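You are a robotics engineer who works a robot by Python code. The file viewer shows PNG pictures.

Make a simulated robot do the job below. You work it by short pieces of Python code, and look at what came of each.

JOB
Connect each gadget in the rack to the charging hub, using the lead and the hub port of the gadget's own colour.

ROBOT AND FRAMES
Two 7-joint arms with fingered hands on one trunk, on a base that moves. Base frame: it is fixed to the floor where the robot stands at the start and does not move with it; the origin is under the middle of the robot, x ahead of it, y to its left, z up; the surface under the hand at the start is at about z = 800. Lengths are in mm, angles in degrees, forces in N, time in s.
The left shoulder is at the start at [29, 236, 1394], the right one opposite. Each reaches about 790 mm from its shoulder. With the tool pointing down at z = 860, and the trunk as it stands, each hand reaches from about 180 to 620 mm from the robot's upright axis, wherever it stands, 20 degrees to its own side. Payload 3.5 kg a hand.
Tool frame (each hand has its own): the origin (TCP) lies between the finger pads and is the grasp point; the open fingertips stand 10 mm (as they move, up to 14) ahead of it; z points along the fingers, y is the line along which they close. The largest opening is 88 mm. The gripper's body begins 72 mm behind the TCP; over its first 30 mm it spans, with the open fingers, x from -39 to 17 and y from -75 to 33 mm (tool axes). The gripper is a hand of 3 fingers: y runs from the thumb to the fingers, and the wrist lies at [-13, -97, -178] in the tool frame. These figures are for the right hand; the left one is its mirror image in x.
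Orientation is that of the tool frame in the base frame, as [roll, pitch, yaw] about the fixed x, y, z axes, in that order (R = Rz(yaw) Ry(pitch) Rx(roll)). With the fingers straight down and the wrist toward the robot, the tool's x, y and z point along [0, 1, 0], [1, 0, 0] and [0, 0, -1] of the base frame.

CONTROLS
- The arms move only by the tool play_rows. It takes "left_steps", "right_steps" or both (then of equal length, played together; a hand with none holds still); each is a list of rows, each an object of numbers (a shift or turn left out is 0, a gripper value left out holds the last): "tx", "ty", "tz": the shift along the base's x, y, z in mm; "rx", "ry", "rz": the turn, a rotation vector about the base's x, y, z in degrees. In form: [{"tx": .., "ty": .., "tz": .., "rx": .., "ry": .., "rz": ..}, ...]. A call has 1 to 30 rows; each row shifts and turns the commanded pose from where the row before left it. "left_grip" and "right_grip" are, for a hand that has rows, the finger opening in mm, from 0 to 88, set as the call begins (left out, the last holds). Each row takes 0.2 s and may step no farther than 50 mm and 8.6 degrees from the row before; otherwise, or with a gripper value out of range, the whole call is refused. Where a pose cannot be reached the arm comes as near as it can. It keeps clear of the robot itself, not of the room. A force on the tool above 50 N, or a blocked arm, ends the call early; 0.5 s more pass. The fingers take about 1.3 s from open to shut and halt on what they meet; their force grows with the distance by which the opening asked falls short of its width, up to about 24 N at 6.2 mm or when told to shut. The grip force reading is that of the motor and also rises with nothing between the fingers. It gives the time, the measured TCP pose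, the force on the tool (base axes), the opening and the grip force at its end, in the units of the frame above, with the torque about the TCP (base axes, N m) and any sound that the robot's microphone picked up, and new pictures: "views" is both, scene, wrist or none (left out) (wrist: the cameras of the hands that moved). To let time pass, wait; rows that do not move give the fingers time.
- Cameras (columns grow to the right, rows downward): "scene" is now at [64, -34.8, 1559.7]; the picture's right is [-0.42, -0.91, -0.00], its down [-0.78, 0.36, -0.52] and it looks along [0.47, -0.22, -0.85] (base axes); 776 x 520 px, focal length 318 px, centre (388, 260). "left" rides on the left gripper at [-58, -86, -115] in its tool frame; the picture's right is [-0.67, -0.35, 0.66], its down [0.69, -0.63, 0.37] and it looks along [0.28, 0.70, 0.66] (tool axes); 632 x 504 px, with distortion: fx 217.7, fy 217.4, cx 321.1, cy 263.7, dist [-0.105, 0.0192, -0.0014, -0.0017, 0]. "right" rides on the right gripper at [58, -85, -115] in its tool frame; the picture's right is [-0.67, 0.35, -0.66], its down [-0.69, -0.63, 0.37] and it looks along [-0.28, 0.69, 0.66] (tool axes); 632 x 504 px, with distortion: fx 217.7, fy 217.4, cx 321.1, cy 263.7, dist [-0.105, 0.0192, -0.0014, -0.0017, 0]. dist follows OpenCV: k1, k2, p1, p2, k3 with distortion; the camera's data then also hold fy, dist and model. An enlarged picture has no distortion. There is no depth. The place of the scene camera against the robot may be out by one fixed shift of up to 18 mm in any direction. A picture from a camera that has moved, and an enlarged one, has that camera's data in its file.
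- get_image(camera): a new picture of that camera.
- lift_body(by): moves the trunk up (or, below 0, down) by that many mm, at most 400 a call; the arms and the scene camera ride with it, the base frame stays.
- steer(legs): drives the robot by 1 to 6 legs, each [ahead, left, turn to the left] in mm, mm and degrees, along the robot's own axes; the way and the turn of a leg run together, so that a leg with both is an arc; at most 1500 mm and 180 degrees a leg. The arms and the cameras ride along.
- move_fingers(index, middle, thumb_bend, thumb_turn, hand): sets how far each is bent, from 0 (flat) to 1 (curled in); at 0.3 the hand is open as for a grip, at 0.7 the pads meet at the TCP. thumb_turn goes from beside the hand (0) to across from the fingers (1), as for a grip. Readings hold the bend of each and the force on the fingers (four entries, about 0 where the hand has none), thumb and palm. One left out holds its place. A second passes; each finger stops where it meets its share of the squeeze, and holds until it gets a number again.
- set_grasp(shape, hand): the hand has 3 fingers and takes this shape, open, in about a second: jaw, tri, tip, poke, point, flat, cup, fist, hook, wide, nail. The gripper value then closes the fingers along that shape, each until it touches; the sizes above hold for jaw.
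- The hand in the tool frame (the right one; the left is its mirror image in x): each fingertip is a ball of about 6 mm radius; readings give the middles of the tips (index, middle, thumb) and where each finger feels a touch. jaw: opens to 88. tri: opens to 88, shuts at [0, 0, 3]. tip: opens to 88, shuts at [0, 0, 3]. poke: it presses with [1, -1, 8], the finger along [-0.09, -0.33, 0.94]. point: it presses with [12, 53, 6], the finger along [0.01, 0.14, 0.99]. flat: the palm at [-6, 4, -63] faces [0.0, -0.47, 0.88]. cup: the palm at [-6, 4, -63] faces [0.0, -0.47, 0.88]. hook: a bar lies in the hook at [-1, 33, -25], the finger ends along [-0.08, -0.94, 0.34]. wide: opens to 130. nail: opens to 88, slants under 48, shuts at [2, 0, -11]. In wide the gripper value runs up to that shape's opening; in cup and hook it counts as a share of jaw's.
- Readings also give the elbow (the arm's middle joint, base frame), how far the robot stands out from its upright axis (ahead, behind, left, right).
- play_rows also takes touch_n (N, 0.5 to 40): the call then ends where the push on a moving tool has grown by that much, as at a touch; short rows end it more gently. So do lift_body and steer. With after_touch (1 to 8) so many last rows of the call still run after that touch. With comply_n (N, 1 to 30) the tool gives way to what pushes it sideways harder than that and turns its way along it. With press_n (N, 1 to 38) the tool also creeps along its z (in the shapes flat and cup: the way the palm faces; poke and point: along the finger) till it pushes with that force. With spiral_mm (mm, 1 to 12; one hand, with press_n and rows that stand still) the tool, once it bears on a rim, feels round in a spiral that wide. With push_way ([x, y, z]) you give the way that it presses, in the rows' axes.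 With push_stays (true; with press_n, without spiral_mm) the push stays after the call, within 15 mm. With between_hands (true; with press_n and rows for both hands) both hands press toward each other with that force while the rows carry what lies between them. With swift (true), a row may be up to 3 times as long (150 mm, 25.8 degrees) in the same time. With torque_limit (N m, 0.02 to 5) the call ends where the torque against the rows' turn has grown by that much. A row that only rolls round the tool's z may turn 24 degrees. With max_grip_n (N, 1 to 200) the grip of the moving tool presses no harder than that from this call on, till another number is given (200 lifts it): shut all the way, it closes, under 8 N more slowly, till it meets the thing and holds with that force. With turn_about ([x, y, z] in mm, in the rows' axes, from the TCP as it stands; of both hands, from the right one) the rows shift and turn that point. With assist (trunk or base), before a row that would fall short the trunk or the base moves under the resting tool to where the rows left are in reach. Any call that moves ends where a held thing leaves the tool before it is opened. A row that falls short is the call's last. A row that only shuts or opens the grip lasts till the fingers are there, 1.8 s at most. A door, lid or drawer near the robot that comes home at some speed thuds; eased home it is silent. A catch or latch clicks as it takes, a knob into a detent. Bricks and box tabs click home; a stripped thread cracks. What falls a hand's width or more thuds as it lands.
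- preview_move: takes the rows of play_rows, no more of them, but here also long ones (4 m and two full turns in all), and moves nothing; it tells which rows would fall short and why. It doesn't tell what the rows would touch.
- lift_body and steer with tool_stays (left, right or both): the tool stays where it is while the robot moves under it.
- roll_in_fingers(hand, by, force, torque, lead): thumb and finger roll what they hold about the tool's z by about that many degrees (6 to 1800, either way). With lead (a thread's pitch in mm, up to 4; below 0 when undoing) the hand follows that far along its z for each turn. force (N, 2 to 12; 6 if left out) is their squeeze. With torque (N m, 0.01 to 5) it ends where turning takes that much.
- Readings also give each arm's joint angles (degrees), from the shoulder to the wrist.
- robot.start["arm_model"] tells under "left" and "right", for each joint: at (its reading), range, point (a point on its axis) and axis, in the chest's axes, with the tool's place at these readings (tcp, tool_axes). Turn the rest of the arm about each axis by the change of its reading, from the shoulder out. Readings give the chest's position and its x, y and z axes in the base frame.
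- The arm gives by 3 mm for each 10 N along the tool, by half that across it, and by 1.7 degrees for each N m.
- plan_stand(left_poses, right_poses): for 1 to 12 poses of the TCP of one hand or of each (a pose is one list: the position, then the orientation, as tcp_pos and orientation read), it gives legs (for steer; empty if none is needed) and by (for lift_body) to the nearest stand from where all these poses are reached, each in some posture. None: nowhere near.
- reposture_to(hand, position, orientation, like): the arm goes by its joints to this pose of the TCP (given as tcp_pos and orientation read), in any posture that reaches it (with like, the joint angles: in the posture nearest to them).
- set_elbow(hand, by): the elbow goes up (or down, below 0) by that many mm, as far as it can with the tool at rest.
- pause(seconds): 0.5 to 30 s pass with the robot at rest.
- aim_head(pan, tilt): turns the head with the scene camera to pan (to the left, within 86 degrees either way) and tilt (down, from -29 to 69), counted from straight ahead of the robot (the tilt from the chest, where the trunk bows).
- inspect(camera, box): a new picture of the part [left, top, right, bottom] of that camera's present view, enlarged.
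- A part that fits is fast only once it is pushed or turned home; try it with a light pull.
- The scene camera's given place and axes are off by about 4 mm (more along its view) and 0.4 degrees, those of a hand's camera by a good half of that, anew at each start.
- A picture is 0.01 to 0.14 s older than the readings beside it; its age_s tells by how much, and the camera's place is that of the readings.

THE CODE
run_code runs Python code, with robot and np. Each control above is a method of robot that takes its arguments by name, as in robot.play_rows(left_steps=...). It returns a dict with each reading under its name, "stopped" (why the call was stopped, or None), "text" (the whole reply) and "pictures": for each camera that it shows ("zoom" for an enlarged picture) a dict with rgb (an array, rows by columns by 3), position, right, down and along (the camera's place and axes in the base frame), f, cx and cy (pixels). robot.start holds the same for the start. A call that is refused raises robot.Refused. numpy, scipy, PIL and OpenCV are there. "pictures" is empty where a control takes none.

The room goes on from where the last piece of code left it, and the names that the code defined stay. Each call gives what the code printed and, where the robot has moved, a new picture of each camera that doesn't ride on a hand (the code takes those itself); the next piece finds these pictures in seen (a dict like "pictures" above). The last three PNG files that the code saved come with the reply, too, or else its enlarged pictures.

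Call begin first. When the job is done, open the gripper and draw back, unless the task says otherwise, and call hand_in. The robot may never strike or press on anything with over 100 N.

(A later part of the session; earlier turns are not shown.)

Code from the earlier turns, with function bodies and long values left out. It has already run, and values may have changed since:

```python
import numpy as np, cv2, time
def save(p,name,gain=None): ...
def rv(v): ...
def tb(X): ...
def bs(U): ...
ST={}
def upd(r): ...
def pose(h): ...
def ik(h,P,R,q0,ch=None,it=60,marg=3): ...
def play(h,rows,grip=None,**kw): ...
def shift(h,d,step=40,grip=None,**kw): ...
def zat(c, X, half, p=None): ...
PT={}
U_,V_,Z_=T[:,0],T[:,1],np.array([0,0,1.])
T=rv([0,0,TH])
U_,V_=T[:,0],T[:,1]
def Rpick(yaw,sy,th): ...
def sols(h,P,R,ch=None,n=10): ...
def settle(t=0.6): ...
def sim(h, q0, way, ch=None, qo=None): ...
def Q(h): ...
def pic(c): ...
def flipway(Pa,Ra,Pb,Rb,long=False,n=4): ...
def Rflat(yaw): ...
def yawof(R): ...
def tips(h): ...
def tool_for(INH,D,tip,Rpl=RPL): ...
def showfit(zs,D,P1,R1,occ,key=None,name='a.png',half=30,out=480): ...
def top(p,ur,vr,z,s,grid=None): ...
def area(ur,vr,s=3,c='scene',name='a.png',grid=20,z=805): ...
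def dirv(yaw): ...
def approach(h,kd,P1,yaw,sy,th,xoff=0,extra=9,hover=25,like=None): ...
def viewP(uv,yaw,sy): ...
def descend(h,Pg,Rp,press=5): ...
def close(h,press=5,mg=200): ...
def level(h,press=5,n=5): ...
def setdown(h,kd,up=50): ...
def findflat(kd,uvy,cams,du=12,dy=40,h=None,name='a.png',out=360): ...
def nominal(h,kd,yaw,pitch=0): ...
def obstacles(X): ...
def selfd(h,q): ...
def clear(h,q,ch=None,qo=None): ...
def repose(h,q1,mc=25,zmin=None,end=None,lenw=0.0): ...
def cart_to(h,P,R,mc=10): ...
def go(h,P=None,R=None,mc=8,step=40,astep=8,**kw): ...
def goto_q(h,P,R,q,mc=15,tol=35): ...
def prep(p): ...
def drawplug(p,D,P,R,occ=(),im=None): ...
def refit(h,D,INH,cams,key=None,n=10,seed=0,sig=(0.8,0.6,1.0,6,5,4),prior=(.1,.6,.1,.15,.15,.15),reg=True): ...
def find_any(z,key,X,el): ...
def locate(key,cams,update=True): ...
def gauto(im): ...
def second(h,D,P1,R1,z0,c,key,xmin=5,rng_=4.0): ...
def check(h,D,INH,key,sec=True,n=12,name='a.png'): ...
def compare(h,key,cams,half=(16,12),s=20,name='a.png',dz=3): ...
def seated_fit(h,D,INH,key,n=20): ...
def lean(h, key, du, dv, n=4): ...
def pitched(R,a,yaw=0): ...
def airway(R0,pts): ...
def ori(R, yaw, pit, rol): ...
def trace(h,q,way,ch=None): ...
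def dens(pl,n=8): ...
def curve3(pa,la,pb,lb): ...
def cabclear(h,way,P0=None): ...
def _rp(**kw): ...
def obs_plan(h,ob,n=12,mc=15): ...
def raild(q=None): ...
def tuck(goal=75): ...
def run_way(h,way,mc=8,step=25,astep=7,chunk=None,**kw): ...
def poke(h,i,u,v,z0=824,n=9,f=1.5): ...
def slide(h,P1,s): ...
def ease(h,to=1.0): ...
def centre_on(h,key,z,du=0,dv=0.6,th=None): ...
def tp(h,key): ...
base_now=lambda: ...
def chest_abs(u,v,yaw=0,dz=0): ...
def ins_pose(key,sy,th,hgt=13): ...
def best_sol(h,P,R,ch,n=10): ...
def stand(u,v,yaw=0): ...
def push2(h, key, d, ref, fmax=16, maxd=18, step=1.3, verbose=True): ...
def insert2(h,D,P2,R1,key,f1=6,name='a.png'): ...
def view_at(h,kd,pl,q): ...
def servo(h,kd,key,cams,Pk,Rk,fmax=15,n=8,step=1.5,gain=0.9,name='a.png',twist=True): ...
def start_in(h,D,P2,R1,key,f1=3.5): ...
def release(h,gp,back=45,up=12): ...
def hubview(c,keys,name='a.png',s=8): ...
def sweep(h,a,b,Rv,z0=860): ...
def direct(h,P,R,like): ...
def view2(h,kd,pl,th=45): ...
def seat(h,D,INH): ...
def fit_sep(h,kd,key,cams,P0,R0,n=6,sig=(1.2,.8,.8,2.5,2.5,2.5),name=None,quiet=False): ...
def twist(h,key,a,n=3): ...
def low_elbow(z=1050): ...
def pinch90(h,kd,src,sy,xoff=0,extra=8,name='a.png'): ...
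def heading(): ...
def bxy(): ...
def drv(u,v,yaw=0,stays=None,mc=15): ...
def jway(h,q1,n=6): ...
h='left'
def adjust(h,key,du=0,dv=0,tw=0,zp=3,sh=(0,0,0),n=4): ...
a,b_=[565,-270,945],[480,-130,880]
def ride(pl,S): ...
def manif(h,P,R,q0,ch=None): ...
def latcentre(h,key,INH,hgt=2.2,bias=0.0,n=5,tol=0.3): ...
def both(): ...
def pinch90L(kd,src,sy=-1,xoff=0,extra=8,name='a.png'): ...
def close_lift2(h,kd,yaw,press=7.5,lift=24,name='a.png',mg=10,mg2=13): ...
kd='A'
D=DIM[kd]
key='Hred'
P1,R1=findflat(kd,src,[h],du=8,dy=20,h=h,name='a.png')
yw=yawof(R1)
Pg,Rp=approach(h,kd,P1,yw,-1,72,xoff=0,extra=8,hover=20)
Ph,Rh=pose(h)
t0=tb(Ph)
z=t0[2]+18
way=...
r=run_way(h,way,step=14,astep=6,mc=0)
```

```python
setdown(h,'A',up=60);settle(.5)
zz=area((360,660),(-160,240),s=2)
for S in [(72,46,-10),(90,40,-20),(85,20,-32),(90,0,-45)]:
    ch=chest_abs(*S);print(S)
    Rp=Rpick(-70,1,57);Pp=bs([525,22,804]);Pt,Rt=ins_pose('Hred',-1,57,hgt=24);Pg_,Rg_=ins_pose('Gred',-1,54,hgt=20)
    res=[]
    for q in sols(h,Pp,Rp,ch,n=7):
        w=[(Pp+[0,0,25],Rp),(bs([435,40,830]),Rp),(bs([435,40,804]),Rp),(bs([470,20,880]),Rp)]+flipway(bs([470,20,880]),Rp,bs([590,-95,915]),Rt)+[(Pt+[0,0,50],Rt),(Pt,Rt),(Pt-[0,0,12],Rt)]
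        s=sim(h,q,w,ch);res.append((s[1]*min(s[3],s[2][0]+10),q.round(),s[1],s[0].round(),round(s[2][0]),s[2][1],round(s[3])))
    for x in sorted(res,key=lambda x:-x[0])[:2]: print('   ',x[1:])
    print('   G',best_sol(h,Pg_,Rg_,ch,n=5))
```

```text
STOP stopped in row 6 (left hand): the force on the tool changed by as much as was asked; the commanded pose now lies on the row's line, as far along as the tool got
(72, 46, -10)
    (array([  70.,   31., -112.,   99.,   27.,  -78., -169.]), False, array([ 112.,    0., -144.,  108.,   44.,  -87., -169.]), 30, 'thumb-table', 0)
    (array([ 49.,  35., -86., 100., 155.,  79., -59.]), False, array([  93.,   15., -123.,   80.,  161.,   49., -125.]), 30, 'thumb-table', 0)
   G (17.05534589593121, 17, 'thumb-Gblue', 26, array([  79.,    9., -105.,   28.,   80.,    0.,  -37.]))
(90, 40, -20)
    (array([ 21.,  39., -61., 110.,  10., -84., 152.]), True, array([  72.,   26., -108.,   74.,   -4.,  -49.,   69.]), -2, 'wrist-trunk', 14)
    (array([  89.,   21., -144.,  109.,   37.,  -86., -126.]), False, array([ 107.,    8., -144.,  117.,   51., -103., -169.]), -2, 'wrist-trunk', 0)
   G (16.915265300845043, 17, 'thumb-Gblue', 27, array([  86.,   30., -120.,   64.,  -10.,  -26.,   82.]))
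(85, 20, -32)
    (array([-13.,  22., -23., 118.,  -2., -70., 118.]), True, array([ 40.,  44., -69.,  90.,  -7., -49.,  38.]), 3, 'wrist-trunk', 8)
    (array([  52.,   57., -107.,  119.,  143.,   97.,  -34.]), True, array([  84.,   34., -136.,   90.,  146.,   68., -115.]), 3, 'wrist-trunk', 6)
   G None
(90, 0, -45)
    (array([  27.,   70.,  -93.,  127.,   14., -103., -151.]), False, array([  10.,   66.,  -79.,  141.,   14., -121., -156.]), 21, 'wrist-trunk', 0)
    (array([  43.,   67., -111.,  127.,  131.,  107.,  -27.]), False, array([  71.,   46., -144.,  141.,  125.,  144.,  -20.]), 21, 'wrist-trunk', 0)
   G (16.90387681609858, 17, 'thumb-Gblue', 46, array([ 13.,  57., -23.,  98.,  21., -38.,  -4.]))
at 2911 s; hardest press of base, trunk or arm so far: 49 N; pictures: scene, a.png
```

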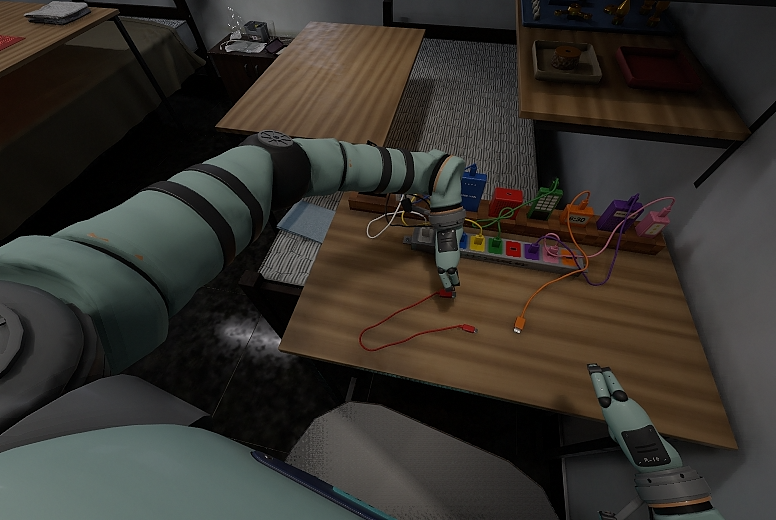

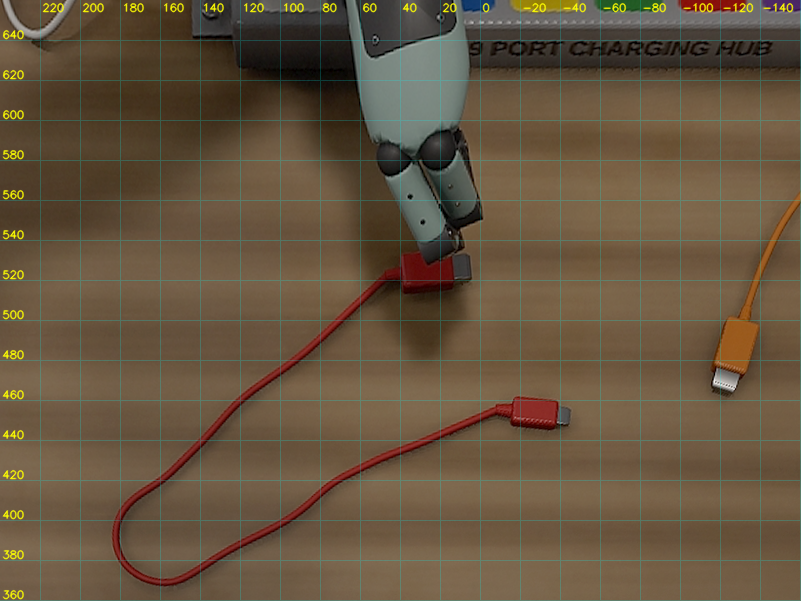

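```python
for S in [(80,35,-18),(85,20,-28),(88,10,-38)]:
    ch=chest_abs(*S);print(S)
    Rp=Rpick(-86,1,56);Pp=bs([524,24,804]);R2=Rpick(-75,1,56);Pt,Rt=ins_pose('Hred',-1,56,hgt=24);Pg_,Rg_=ins_pose('Gred',-1,54,hgt=20)
    res=[]
    for q in sols(h,Pp,Rp,ch,n=8):
        w=[(Pp+[0,0,25],Rp),(bs([548,-148,830]),R2),(bs([548,-148,804]),R2),(bs([548,-130,880]),R2)]+flipway(bs([548,-130,880]),R2,bs([600,-108,915]),Rt)+[(Pt+[0,0,50],Rt),(Pt,Rt),(Pt-[0,0,12],Rt)]
        s=sim(h,q,w,ch);res.append((s[1]*min(s[3],s[2][0]+10),q.round(),s[1],s[0].round(),round(s[2][0]),s[2][1],round(s[3])))
    for x in sorted(res,key=lambda x:-x[0])[:3]: print('   ',x[1:])
    print('   G',manif(h,Pg_,Rg_,[40,44,-69,70,-7,-40,38],ch))
print(Q(h))
```

```text
(80, 35, -18)
    (array([  9.,  33., -40., 107.,  13., -57., 106.]), True, array([ 59.,  26., -86.,  70.,  -6., -39.,  42.]), 13, 'thumb-plugHgreen', 25)
    (array([ 34.,  49., -74., 108.,   9., -61., 146.]), True, array([  76.,   23., -114.,   70.,   -4.,  -45.,   75.]), 14, 'thumb-plugHgreen', 20)
    (array([ 38.,  50., -80., 108.,   8., -61., 152.]), True, array([  79.,   22., -119.,   70.,   -4.,  -46.,   80.]), 14, 'thumb-plugHgreen', 15)
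   G (array([ 68.,  31., -82.,  58.,  17., -19.,  14.]), True, (16.902977099117813, 'thumb-Gblue'), 54)
(85, 20, -28)
    (array([ -2.,  42., -36., 115.,   7., -57., 118.]), True, array([ 52.,  42., -83.,  86.,  -6., -49.,  48.]), 14, 'thumb-plugHgreen', 24)
    (array([  6.,  51., -48., 116.,   5., -60., 134.]), True, array([ 59.,  42., -94.,  86.,  -5., -52.,  59.]), 14, 'thumb-plugHgreen', 23)
    (array([  67.,   54., -126.,  116.,    6.,  -78., -156.]), False, array([ 106.,   16., -144.,  108.,   45.,  -83., -169.]), 30, 'thumb-table', 0)
   G (array([ 58.,  49., -74.,  78.,  12., -29.,  23.]), True, (16.912878817287975, 'thumb-Gblue'), 66)
(88, 10, -38)
    (array([  3.,  65., -56., 122., 140.,  65., -56.]), True, array([  52.,   55.,  -91.,   98.,  141.,   60., -148.]), 14, 'thumb-plugHgreen', 10)
    (array([ 12.,  68., -67., 122.,  -4., -69., 169.]), True, array([  63.,   54., -107.,   98.,   -4.,  -65.,   78.]), 14, 'thumb-plugHgreen', 4)
    (array([ -23.,   28.,  -14.,  121.,  161.,   51., -110.]), True, array([  44.,   55.,  -80.,   98.,  142.,   57., -155.]), 14, 'thumb-plugHgreen', 3)
   G (array([ 46.,  65., -67.,  92.,   6., -35.,  33.]), True, (16.90865160154666, 'thumb-Gblue'), 52)
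[ 73.   27.8 -86.4  57.8 -78.6  91.3  15.6]
at 2911 s; hardest press of base, trunk or arm so far: 49 N; pictures: none, as the robot has not moved
```

```python
shift(h,bs([-30,30,70]),step=20);drv(85,20,-26)
upd(robot.set_grasp(shape='tip',hand=h));play(h,[{}]*5,grip=25,max_grip_n=12)
Rp=Rpick(-86,1,58);Pv=viewP((524,26),-86,1);q1,ok=ik(h,Pv+[0,0,75],Rp,np.array([4,48,-45,116,6,-58,128.]));print(q1.round(),ok,clear(h,q1),raild())
repose(h,q1,zmin=900,end=(Pv+[0,0,75],Rp));print(Q(h))
go(h,Pv,Rp,step=20,mc=0);settle(.5)
P1,R1=findflat(kd,(524,26,-86),[h],du=8,dy=20,h=h,name='a.png')
```

```text
steer [ 20. -21. -16.] None now [84. 27.] -25.9
[  9.  61. -36. 132.  30. -73. 127.] True (113.86473521313172, 'knuckle-plugHwhite') 145.09127966426053
path 2 (28.05946588600571, 'cam-forearm') [ 454. -161.  913.] [558.  59. 994.]
[  8.2  61.1 -35.  132.4  30.1 -72.7 126.5]
found A [525.6   26.13] -84.3 [0.97 0.97 0.97]
at 2926 s; hardest press of base, trunk or arm so far: 49 N; pictures: scene, a.png
```

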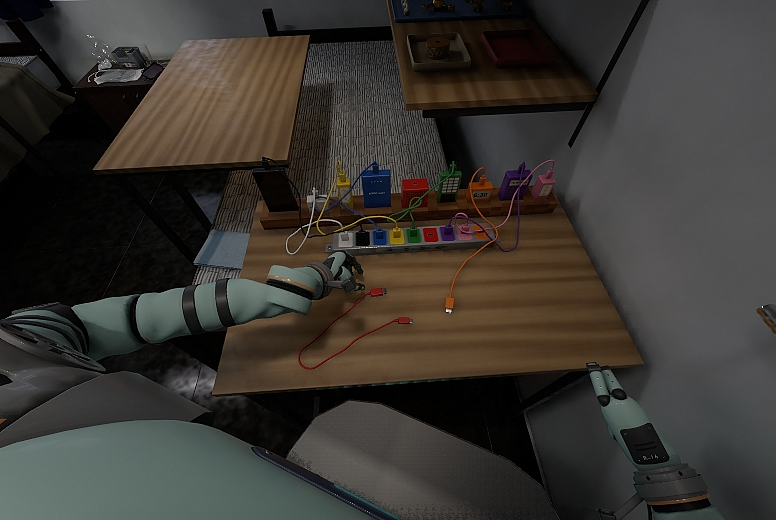

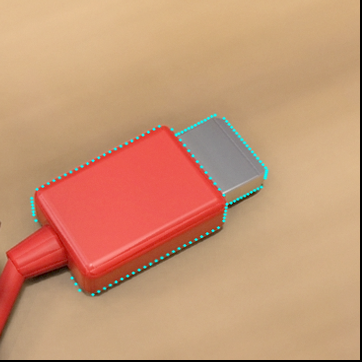

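```python
yw=yawof(R1);Pg,Rp=approach(h,kd,P1,yw,1,58,xoff=-1,extra=8,hover=20);descend(h,Pg,Rp,press=6)
print(level(h,6,2))
close(h,5.5,12);I0=nominal(h,kd,yw,0);play(h,[dict(tz=3.5)]*6,max_grip_n=10);settle(.5)
INH,P1,R1,zs,occ=refit(h,D,I0,[h],n=16,sig=(1.5,.5,1.,3,4,3));showfit(zs,D,P1,R1,occ,out=420,half=26);print('angle',np.degrees(np.arccos(INH[1][2,0])),ST[h+'_finger forces'],ST[h+'_width'])
```

```text
STOP stopped in row 8 (left hand): the force on the tool changed by as much as was asked; the commanded pose now lies on the row's line, as far along as the tool got
tips [544.38  29.24 807.14 508.89  24.42 809.43] F [-0.05  1.05  4.26] [0.7, 0.0, 0.1, 0.0, 5.6, 0.0]
  level 1.4 4.1 [807.81 808.11]
  level 3.6 3.2 [807.51 808.09]
True
closed [538.19  28.35 808.42 513.35  25.38 807.73] 18.4 [11.0, 0.0, 0.0, 0.1, 13.1, 0.0]
fit [0.94 0.94 0.93] [0.94] moved [-0.69  1.14 -1.11] [-2.8  1.1 -0.1] tips [[0.4, 12.5, 1.1], [0.9, -13.8, 2.0]] reg []
angle 56.79283315548669 [3.0, 0.0, 0.1, 0.0, 3.1, 0.0] 18.5
at 2943 s; hardest press of base, trunk or arm so far: 49 N; pictures: scene, a.png
```

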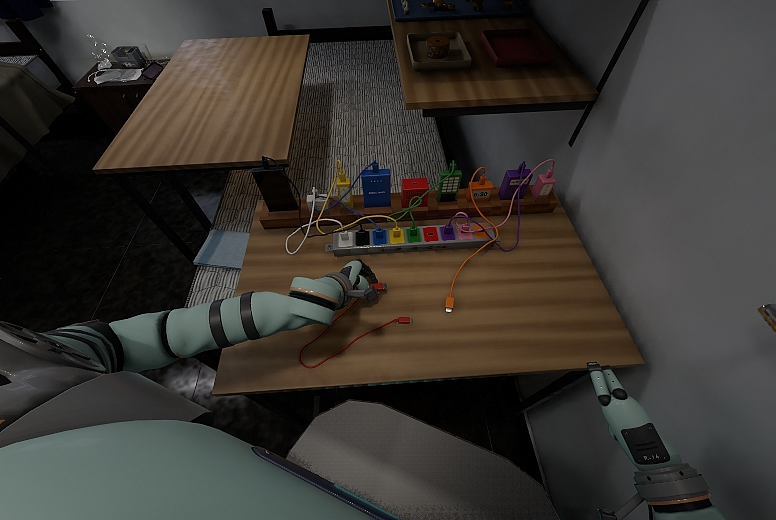

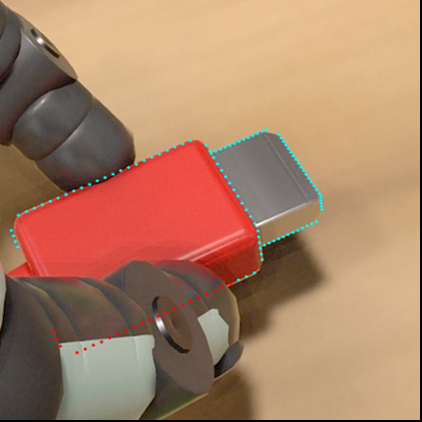

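```python
Ph,Rh=pose(h);Rf=Rflat(-75);Rn=Rf@INH[1].T;Pn=bs([546,-149,823])-Rn@INH[0]
way=[(bs([535,-40,tb(Pn)[2]+6]),Rn),(Pn,Rn)];trace(h,Q(h),way)
r=run_way(h,way,step=12,astep=5,mc=0);settle(.5);print(r[h+'_finger forces'],r[h+'_width'])
INH,P1,R1,zs,occ=refit(h,D,INH,[h],n=8,sig=(1,.5,1.,3,4,3));print(tb(P1),yawof(R1))
z=zat(h,bs([546,-149,808]),90);save(top(z,(505,590),(-195,-105),802.8,7,10),'b.png')
zz=area((490,600),(-215,-85),s=6,z=802.8,grid=10)
```

```text
[535. -40. 833.] True (57, 'thumb-table') 28 [ 11.  29. -43. 111.   7. -82. 132.]
[ 545. -148.  827.] True (52, 'thumb-table') 36 [ 24.  13. -46.  92.   4. -83. 133.]
[2.8, 0.1, 0.0, 0.1, 2.8, 0.1] 18.5
fit [0.97 0.97 0.97] [0.97] moved [ 0.37  0.15 -0.26] [ 0.8 -2.4  0.5] tips [[0.2, 12.4, 1.2], [0.5, -13.9, 2.4]] reg []
[ 546.48 -149.7   822.6 ] -74.72503426784941
at 2948 s; hardest press of base, trunk or arm so far: 49 N; pictures: scene, b.png, a.png
```

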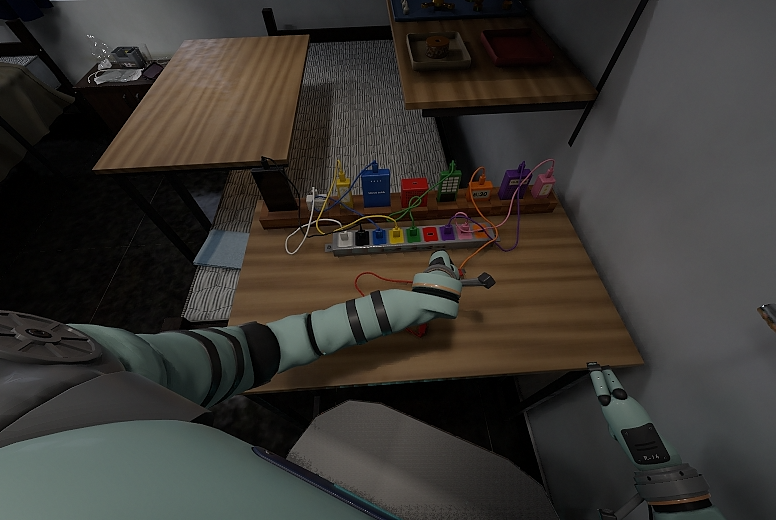

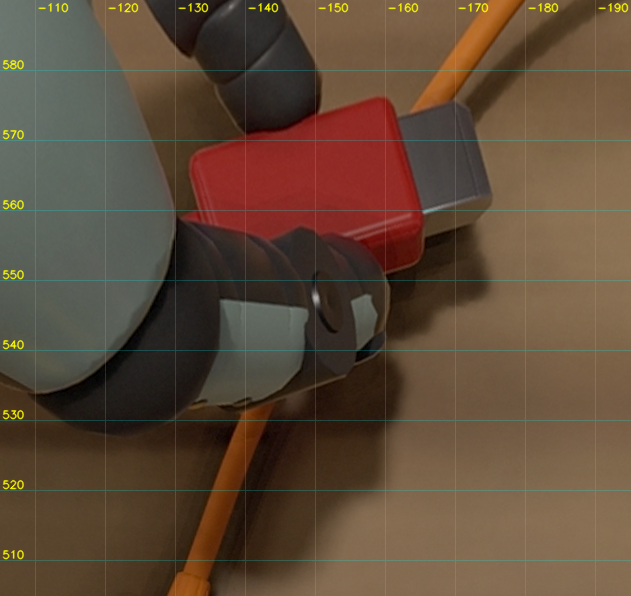

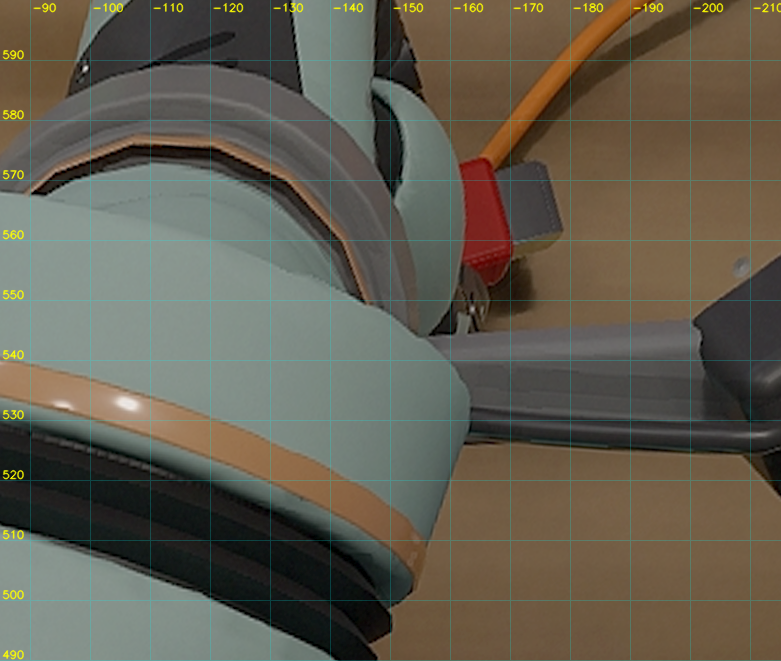

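```python
piv=P1-pose(h)[0];play(h,[dict(rz=3.25,tz=-2)]*4+[{}],turn_about=[float(x) for x in piv])
r=play(h,[dict(tz=-1.2)]*9,touch_n=1.5);print((tips(h)@T)[[0,2]].round(1))
INH,P1,R1,zs,occ=refit(h,D,INH,[h],n=8,sig=(1,.5,1.,3,4,3));showfit(zs,D,P1,R1,occ,out=420,half=26,name='b.png')
for i in range(3):
    d=-dirv(-62)*0.35-Z_*0.5
    r=play(h,[dict(tx=d[0],ty=d[1],tz=d[2])]*2+[{}]*2);print(tb(r[h+'_mean force']).round(1),r[h+'_finger forces'],r[h+'_width'],(tips(h)@T)[[0,2],2].round(1))
INH,P1,R1,zs,occ=refit(h,D,INH,[h],n=12,sig=(1.5,.5,1.5,4,4,3));showfit(zs,D,P1,R1,occ,out=420,half=26);both()
```

```text
STOP stopped in row 9 (left hand): the force on the tool changed by as much as was asked; the commanded pose now lies on the row's line, as far along as the tool got
[[ 557.7 -142.9  809.3]
 [ 534.8 -155.   808.8]]
fit [0.99 0.99 0.99] [0.99] moved [ 0.04 -0.13  0.49] [ 0.2 -0.7 -0.6] tips [[0.8, 12.2, 2.0], [0.6, -13.7, 2.0]] reg []
[ 0.  -0.3  2. ] [7.1, 0.0, 0.0, 0.0, 6.7, 0.1] 16.6 [810.  810.9]
[-0.9 -0.3  3.5] [8.3, 0.0, 0.0, 0.1, 8.1, 0.0] 15.9 [809.7 810.6]
[-0.3 -1.4  3.7] [8.7, 0.1, 0.1, 0.0, 8.3, 0.0] 16.0 [808.4 809.2]
fit [0.99 0.99 0.99] [0.99] moved [1.51 0.41 0.07] [-3.6 -1.   1.8] tips [[0.3, 11.9, 2.6], [0.6, -13.3, 2.1]] reg []
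at 2954 s; hardest press of base, trunk or arm so far: 49 N; pictures: scene, a.png
```

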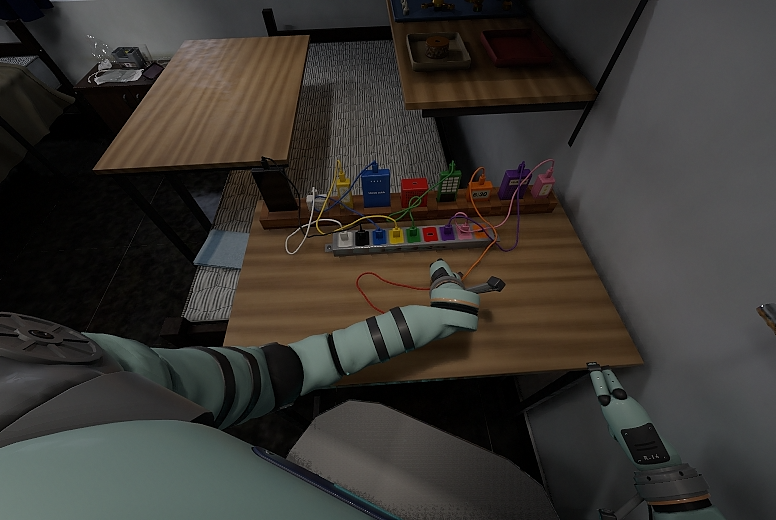

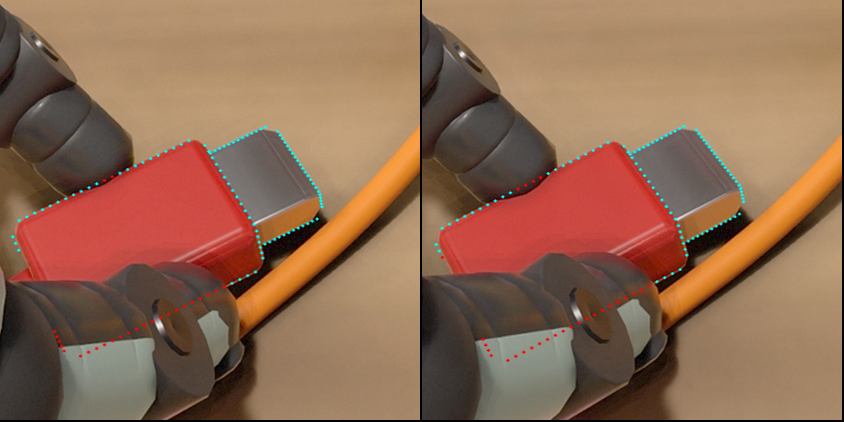

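```python
shift(h,[0,0,8],step=3);shift(h,bs([-8,32,10]),step=8);settle(.5)
z=zat(h,bs([546,-149,803]),90);save(top(z,(505,600),(-205,-105),802.8,7,10),'b.png')
print(ST[h+'_finger forces'],ST[h+'_width']);zz=area((360,660),(-240,160),s=2)
```

```text
[3.9, 0.0, 0.0, 0.0, 3.9, 0.0] 16.0
at 2957 s; hardest press of base, trunk or arm so far: 49 N; pictures: scene, b.png, a.png
```

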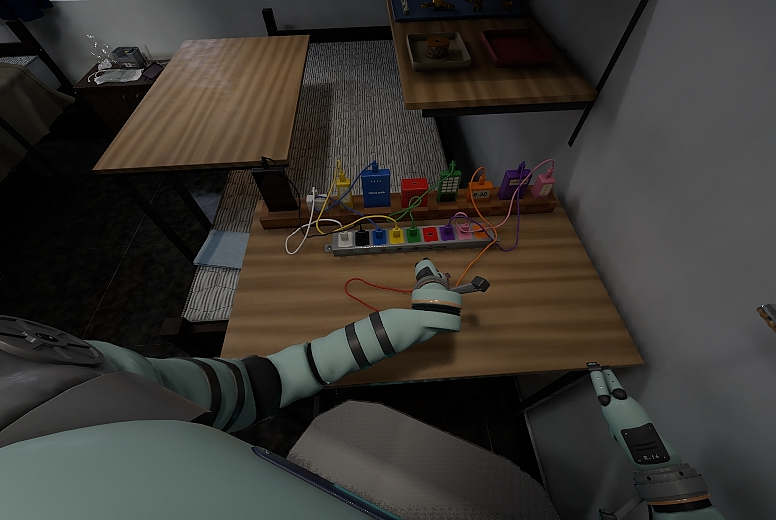

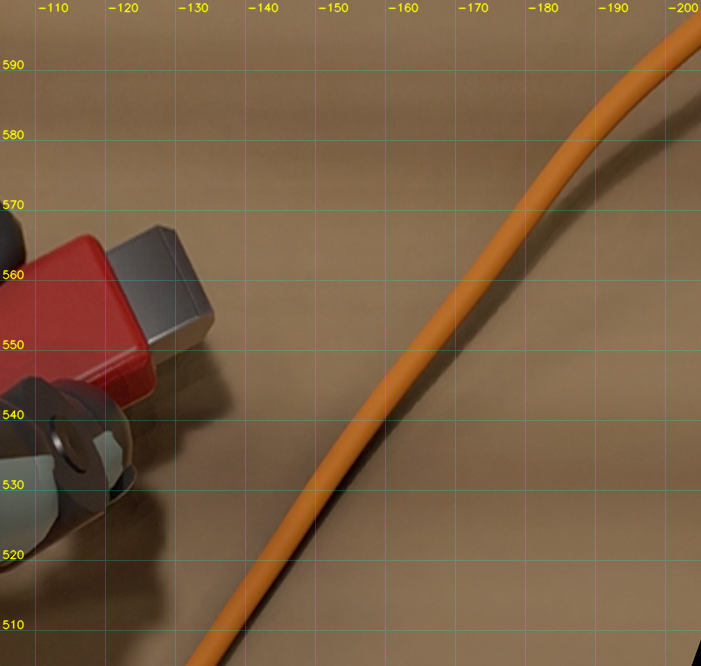

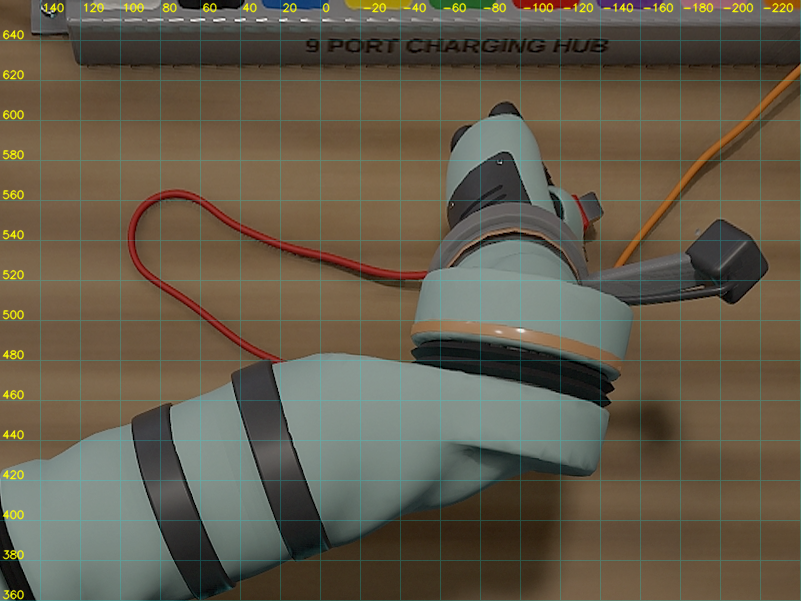

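```python
INH,P1,R1,zs,occ=refit(h,D,INH,[h],n=8,sig=(1,.5,1.,3,4,3))
Rn=Rflat(-56)@INH[1].T;Pn=bs([525,-145.5,818])-Rn@INH[0];go(h,Pn,Rn,step=8,astep=4,mc=0);settle(.4)
z=zat(h,bs([525,-146,808]),80);a=top(z,(490,570),(-185,-105),802.8,6,10)
play(h,[dict(tz=-1.5)]*5+[{}]*2,grip=0,max_grip_n=2.5);settle(.3)
z=zat(h,bs([525,-146,808]),80);save(np.hstack([a,top(z,(490,570),(-185,-105),802.8,6,10)]),'a.png');print(ST[h+'_finger forces'],ST[h+'_width'],tb(ST[h+'_mean force']),(tips(h)@T)[[0,2]].round(1))
```

```text
fit [0.69 0.69 0.68] [0.94] moved [-1.96 -0.51  0.9 ] [-21.   -0.5  -5.3] tips [[0.2, 10.0, 5.0], [0.6, -12.5, -5.0]] reg []
Traceback (most recent call last):
  File "code493", line 2, in <module>
    Rn=Rflat(-56)@INH[1].T;Pn=bs([525,-145.5,818])-Rn@INH[0];go(h,Pn,Rn,step=8,astep=4,mc=0);settle(.4)
                                                             ~~^^^^^^^^^^^^^^^^^^^^^^^^^^^^^
  File "code116", line 23, in go
    P0,R0=pose(h);return run_way(h,[(P0 if P is None else np.array(P,float),R0 if R is None else R)],mc,step,astep,**kw)
                         ~~~~~~~^^^^^^^^^^^^^^^^^^^^^^^^^^^^^^^^^^^^^^^^^^^^^^^^^^^^^^^^^^^^^^^^^^^^^^^^^^^^^^^^^^^^^^^^
  File "code184", line 15, in run_way
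    if not ok or w[0]<mc: raise Unsafe(str((ok,w,q.round())))
                          ^^^^^^^^^^^^^^^^^^^^^^^^^^^^^^^^^^^
Unsafe: (True, (-7.767473609530498, 'elbow-trunk'), array([  23.,   -9.,  -46.,   67.,  -26., -108.,  158.]))
at 2957 s; hardest press of base, trunk or arm so far: 49 N; pictures: 4712_zoom.png
```

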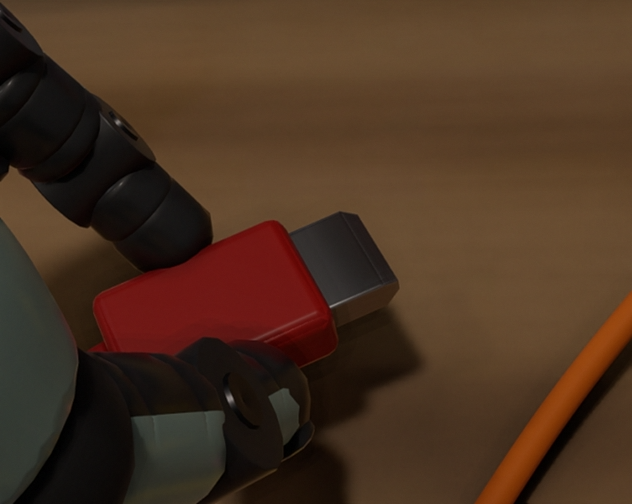

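```python
def nomI(h,al,x=0,z=2):
    R=Rpick(0,1,al).T@Rflat(0);m=np.array(ST[h+'_fingertips'])[[0,2]].mean(0);return m-R@np.array([x,-0.7,z]),R
INH,P1,R1,zs,occ=refit(h,D,nomI(h,58,0.4,2.3),[h],n=8,sig=(1,.5,.7,2,3,2));print(np.degrees(np.arccos(INH[1][2,0])))
Ph,Rh=pose(h);Rn=rv(Z_*(-57-yawof(R1)))@Rh;Pn=bs([525,-145.5,818])-Rn@INH[0];print(yawof(R1),trace(h,Q(h),[(Pn,Rn)]))
go(h,Pn,Rn,step=8,astep=4,mc=0);settle(.4)
z=zat(h,bs([525,-146,808]),80);a=top(z,(490,570),(-185,-105),802.8,6,10)
play(h,[dict(tz=-1.5)]*5+[{}]*2,grip=0,max_grip_n=2.5);settle(.3)
z=zat(h,bs([525,-146,808]),80);save(np.hstack([a,top(z,(490,570),(-185,-105),802.8,6,10)]),'a.png');print(ST[h+'_finger forces'],ST[h+'_width'],tb(ST[h+'_mean force']),(tips(h)@T)[[0,2]].round(1))
```

```text
fit [0.97 0.97 0.97] [0.97] moved [ 0.46 -0.    0.15] [-0.9 -1.3 -2. ] tips [[0.1, 11.6, 2.0], [-0.1, -13.0, 2.3]] reg []
59.32829449781552
[ 524. -145.  822.] True (9, 'fore-trunk') 21 [ 19.  -2. -40.  86.  -9. -98. 148.]
-63.98580357997961 [ 18.58  -1.83 -40.08  85.85  -8.76 -98.31 148.16]
Traceback (most recent call last):
  File "code494", line 5, in <module>
    go(h,Pn,Rn,step=8,astep=4,mc=0);settle(.4)
                                    ~~~~~~^^^^
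  File "code20", line 3, in settle
    def settle(t=0.6): upd(robot.pause(seconds=t))
                           ~~~~~~~~~~~^^^^^^^^^^^
Refused: 0.4 is not a number from 0.5 to 30
at 2959 s; hardest press of base, trunk or arm so far: 49 N; pictures: scene, 4714_zoom.png
```

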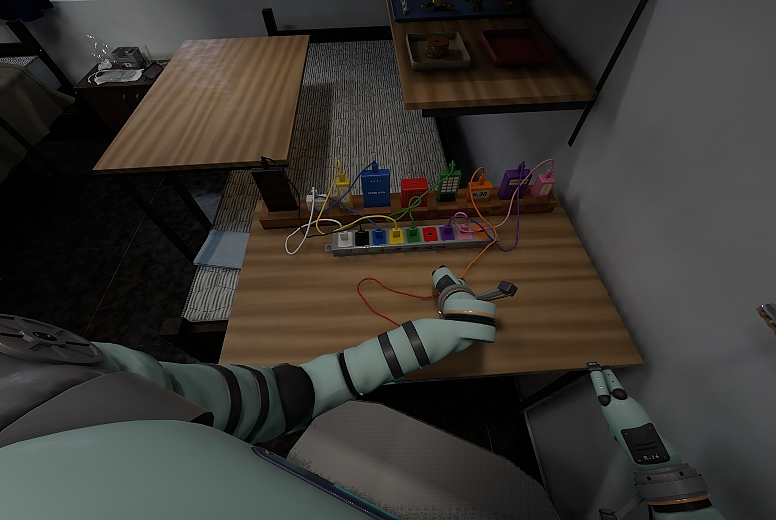

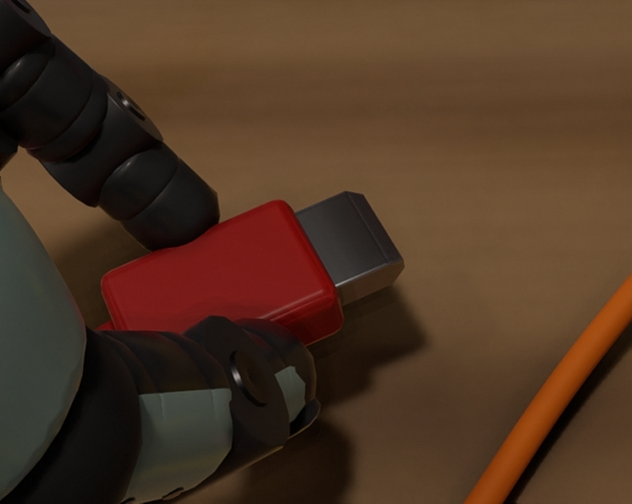

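```python
upd(robot.set_elbow(hand=h,by=18));print(Q(h),clear(h,Q(h)));settle(.5)
z=zat(h,bs([525,-146,808]),80);a=top(z,(490,570),(-185,-105),802.8,6,10)
play(h,[dict(tz=-1.5)]*4+[{}]*2,grip=0,max_grip_n=2.5);settle(.5)
z=zat(h,bs([525,-146,808]),80);save(np.hstack([a,top(z,(490,570),(-185,-105),802.8,6,10)]),'a.png');print(ST[h+'_finger forces'],ST[h+'_width'],tb(ST[h+'_mean force']),(tips(h)@T)[[0,2]].round(1))
```

```text
[  27.2    7.6  -52.7   87.5    8.6 -108.8  164.3] (49.49146018631427, 'thumb-table')
[2.3, 0.0, 0.1, 0.1, 2.3, 0.0] 16.8 [ 0.29  0.02 -0.04] [[ 534.1 -137.9  813.3]
 [ 511.6 -152.7  814.1]]
at 2962 s; hardest press of base, trunk or arm so far: 49 N; pictures: scene, a.png
```

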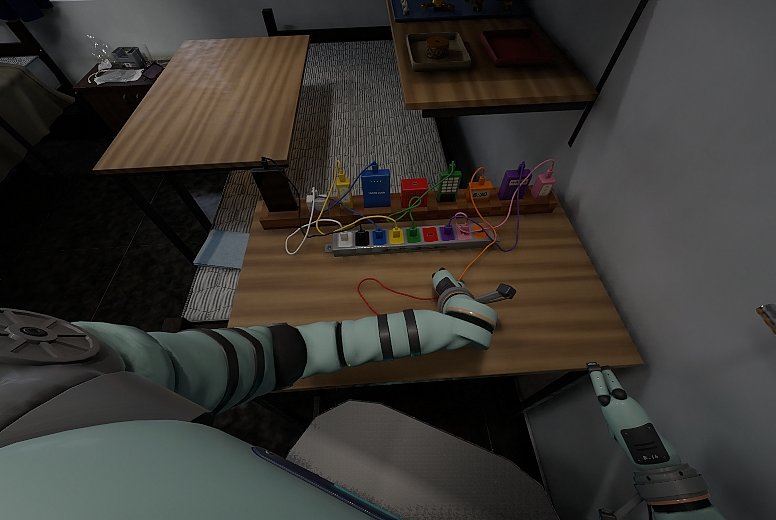

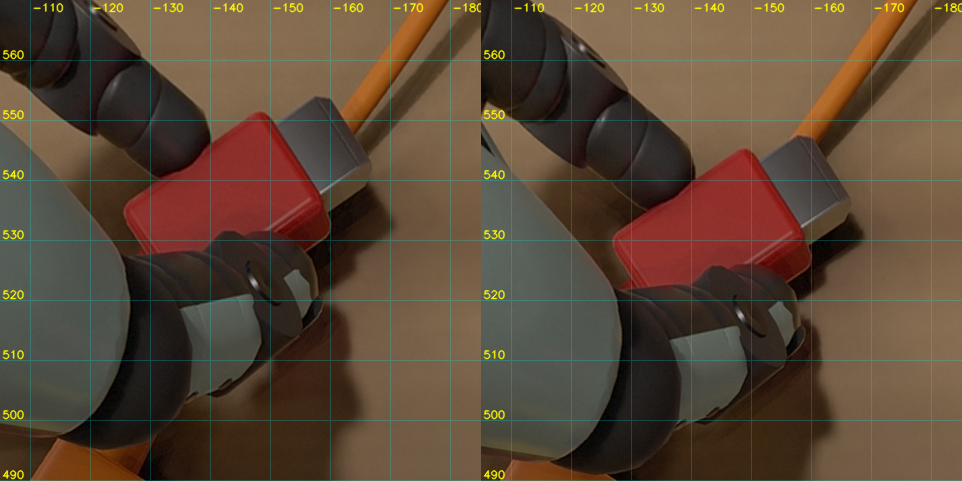

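```python
shift(h,bs([0.8,1.5,0]),step=1)
for i in range(8):
    d=-dirv(-57)*(0.25 if i>2 else 0)-Z_*0.5
    r=play(h,[dict(tx=d[0],ty=d[1],tz=d[2])]*2+[{}]*2);F=tb(r[h+'_mean force']);print(F.round(1),r[h+'_finger forces'],r[h+'_width'],(tips(h)@T)[[0,2],2].round(1))
    if F[2]>4.2: break
I1,P1,R1,zs,occ=refit(h,D,nomI(h,58,0,1),[h],n=12,sig=(1.2,.5,1.2,2,4,2));showfit(zs,D,P1,R1,occ,out=500,half=26);print(np.degrees(np.arccos(I1[1][2,0])))
```

```text
[-0.2  0.2 -0.2] [2.4, 0.1, 0.1, 0.1, 2.2, 0.0] 16.8 [812.9 813.7]
[-0.2 -0.1 -0.2] [2.2, 0.0, 0.1, 0.0, 2.3, 0.1] 16.8 [812.1 812.9]
[-0.2 -0.4  0.6] [2.5, 0.1, 0.0, 0.0, 2.4, 0.0] 16.7 [810.3 811.1]
[ 0.1 -0.2  0.7] [1.7, 0.1, 0.0, 0.0, 2.0, 0.1] 12.7 [812.4 809.9]
[ 0.2 -0.6  1.9] [2.4, 0.0, 0.0, 0.0, 3.2, 0.0] 12.3 [810.3 809.1]
[ 0.1 -0.5  3.3] [2.4, 0.0, 0.0, 0.0, 3.8, 0.0] 12.5 [810.1 808.8]
[ 1.5 -1.1  5.9] [2.6, 0.0, 0.1, 0.0, 4.7, 0.0] 12.8 [809.9 809.3]
fit [0.92 0.92 0.67] [0.93] moved [-0.78  0.01 -0.04] [-0.7  6.3 -2.1] tips [[0.4, 12.8, 1.0], [1.0, -14.1, 1.2]] reg []
51.70556164391548
at 2969 s; hardest press of base, trunk or arm so far: 49 N; pictures: scene, a.png
```

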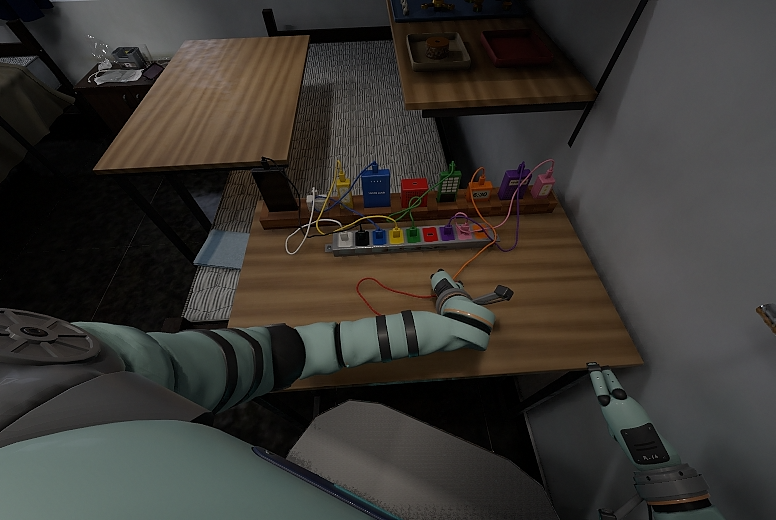

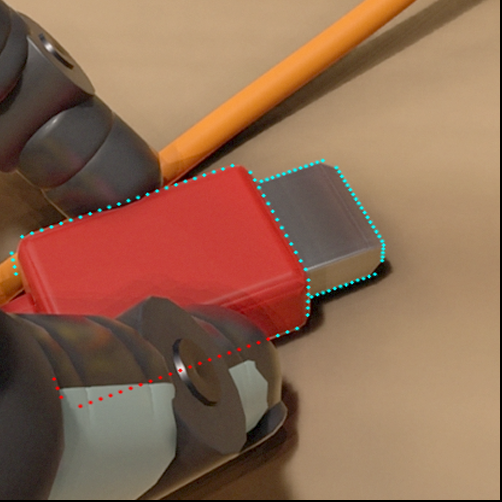

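```python
r=play(h,[{}]*4,grip=0,max_grip_n=9);print(r[h+'_finger forces'],r[h+'_width'])
play(h,[dict(tz=3)]*6);settle(.5)
INH,P1,R1,zs,occ=refit(h,D,nomI(h,53,0.5,1.3),[h],n=12,sig=(1.2,.5,1.,2,4,2));showfit(zs,D,P1,R1,occ,out=500,half=30);print(np.degrees(np.arccos(INH[1][2,0])),ST[h+'_finger forces'],ST[h+'_width'])
```

```text
[8.0, 0.1, 0.1, 0.0, 8.6, 0.2] 12.2
fit [0.98 0.98 0.98] [0.98] moved [ 0.84 -0.06 -0.64] [ 0.6 -1.7 -3.5] tips [[-1.1, 12.7, 2.3], [0.6, -14.0, 1.6]] reg []
54.77391015282308 [4.3, 0.0, 0.1, 0.1, 4.2, 0.0] 12.7
at 2972 s; hardest press of base, trunk or arm so far: 49 N; pictures: scene, a.png
```

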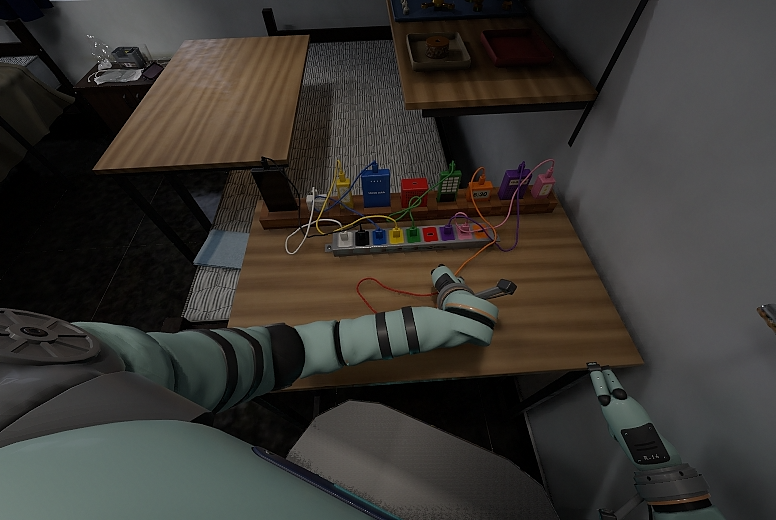

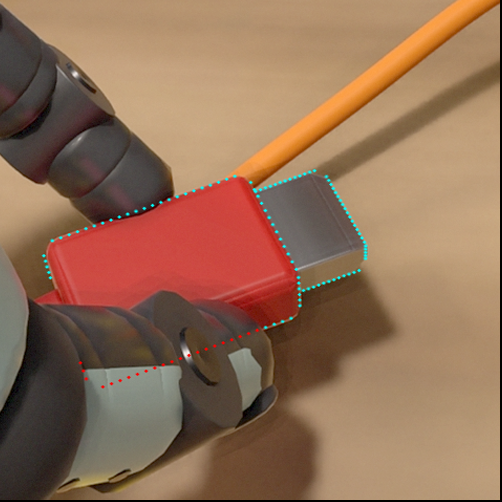

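```python
Ph,Rh=pose(h);go(h,bs([540,-95,865]),rv(Z_*-25)@Rh,step=10,astep=5,mc=0);settle(.5)
p=pic(h);save(cv2.resize(gauto(p['rgb']),None,fx=1.5,fy=1.5,interpolation=cv2.INTER_CUBIC),'a.png');print(Q(h))
Pt,Rt=tool_for(INH,D,PT[key]+[0,0,10]);Ph,Rh=pose(h)
way=flipway(Ph,Rh,bs([590,-108,910]),Rt)+[(Pt+[0,0,40]-U_*15,Rt),(Pt,Rt)]
q=trace(h,Q(h),way+[(Pt-[0,0,19],Rt)])
```

```text
[ 27.   32.1 -52.9 110.6  19.  -89.8 140.6]
[552. -97. 876.] True (90, 'knuckle-plugHgreen') 34 [ 37.  36. -63. 109.  17. -89. 123.]
[ 565. -101.  887.] True (100, 'thumb-table') 35 [ 47.  40. -75. 109.  15. -86. 105.]
[ 577. -104.  899.] True (69, 'cam-forearm') 35 [ 58.  43. -87. 109.  12. -80.  85.]
[ 590. -108.  910.] True (63, 'cam-forearm') 35 [ 69.  44. -99. 108.   8. -71.  65.]
[ 637. -107.  905.] True (65, 'cam-forearm') 40 [  71.   45. -100.  100.    5.  -60.   65.]
[ 652. -107.  865.] True (38, 'thumb-plugHgreen') 46 [  67.   41. -101.   91.   -3.  -55.   68.]
[ 652. -107.  846.] True (28, 'thumb-plugHgreen') 46 [  65.   39. -101.   87.   -6.  -54.   69.]
at 2974 s; hardest press of base, trunk or arm so far: 49 N; pictures: scene, a.png
```

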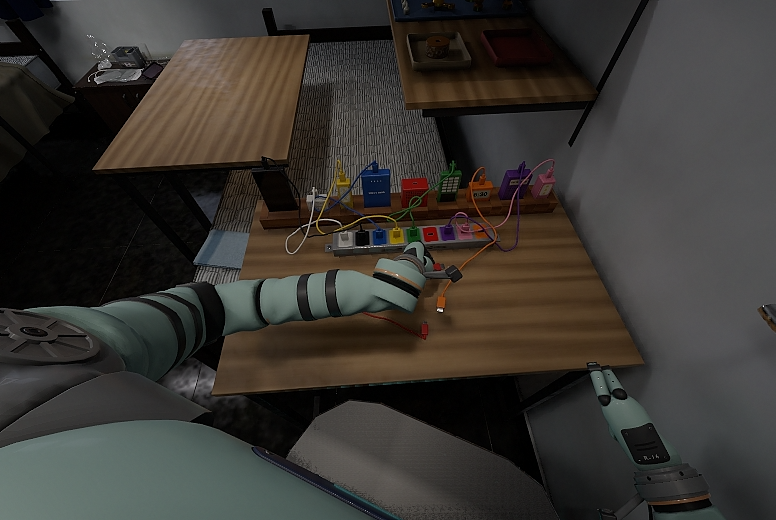

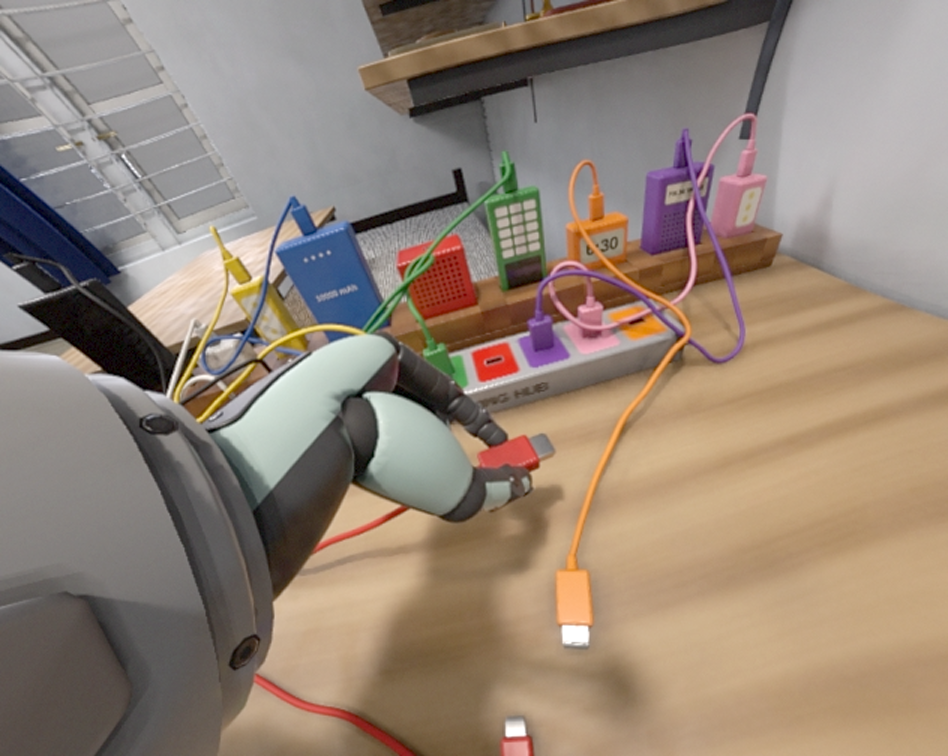

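```python
run_way(h,way[:-1],step=14,astep=6,mc=0);go(h,Pt+[0,0,6],Rt,step=8,mc=0);settle(.5)
print(ST[h+'_finger forces'],ST[h+'_width'],locate(key,[h]))
INH,P1,R1,P2=check(h,D,INH,key,sec=False,n=10,name='b.png')
p=pic(h);save(cv2.resize(gauto(p['rgb']),None,fx=1.5,fy=1.5,interpolation=cv2.INTER_CUBIC),'a.png')
```

```text
left el 19 score 0.82 du -0.44 rest [-0.   -0.45  0.7 ]
[4.5, 0.0, 0.0, 0.1, 4.5, 0.0] 13.1 [(array([ 495.78, -167.81,  886.13]), array([ 0.63, -0.71, -0.33]))]
fit [0.95 0.95 0.95] [0.95] moved [ 0.45  0.45 -0.5 ] [ 0.8 -3.1  1.6] tips [[-1.0, 12.3, 2.7], [-0.7, -13.4, 2.7]] reg [array([ 0.17,  0.66, -0.6 ])]
  tip-port [-2.08  0.41 15.19] ang [ 1.  -3.   1.6]
at 2984 s; hardest press of base, trunk or arm so far: 49 N; pictures: scene, b.png, a.png
```

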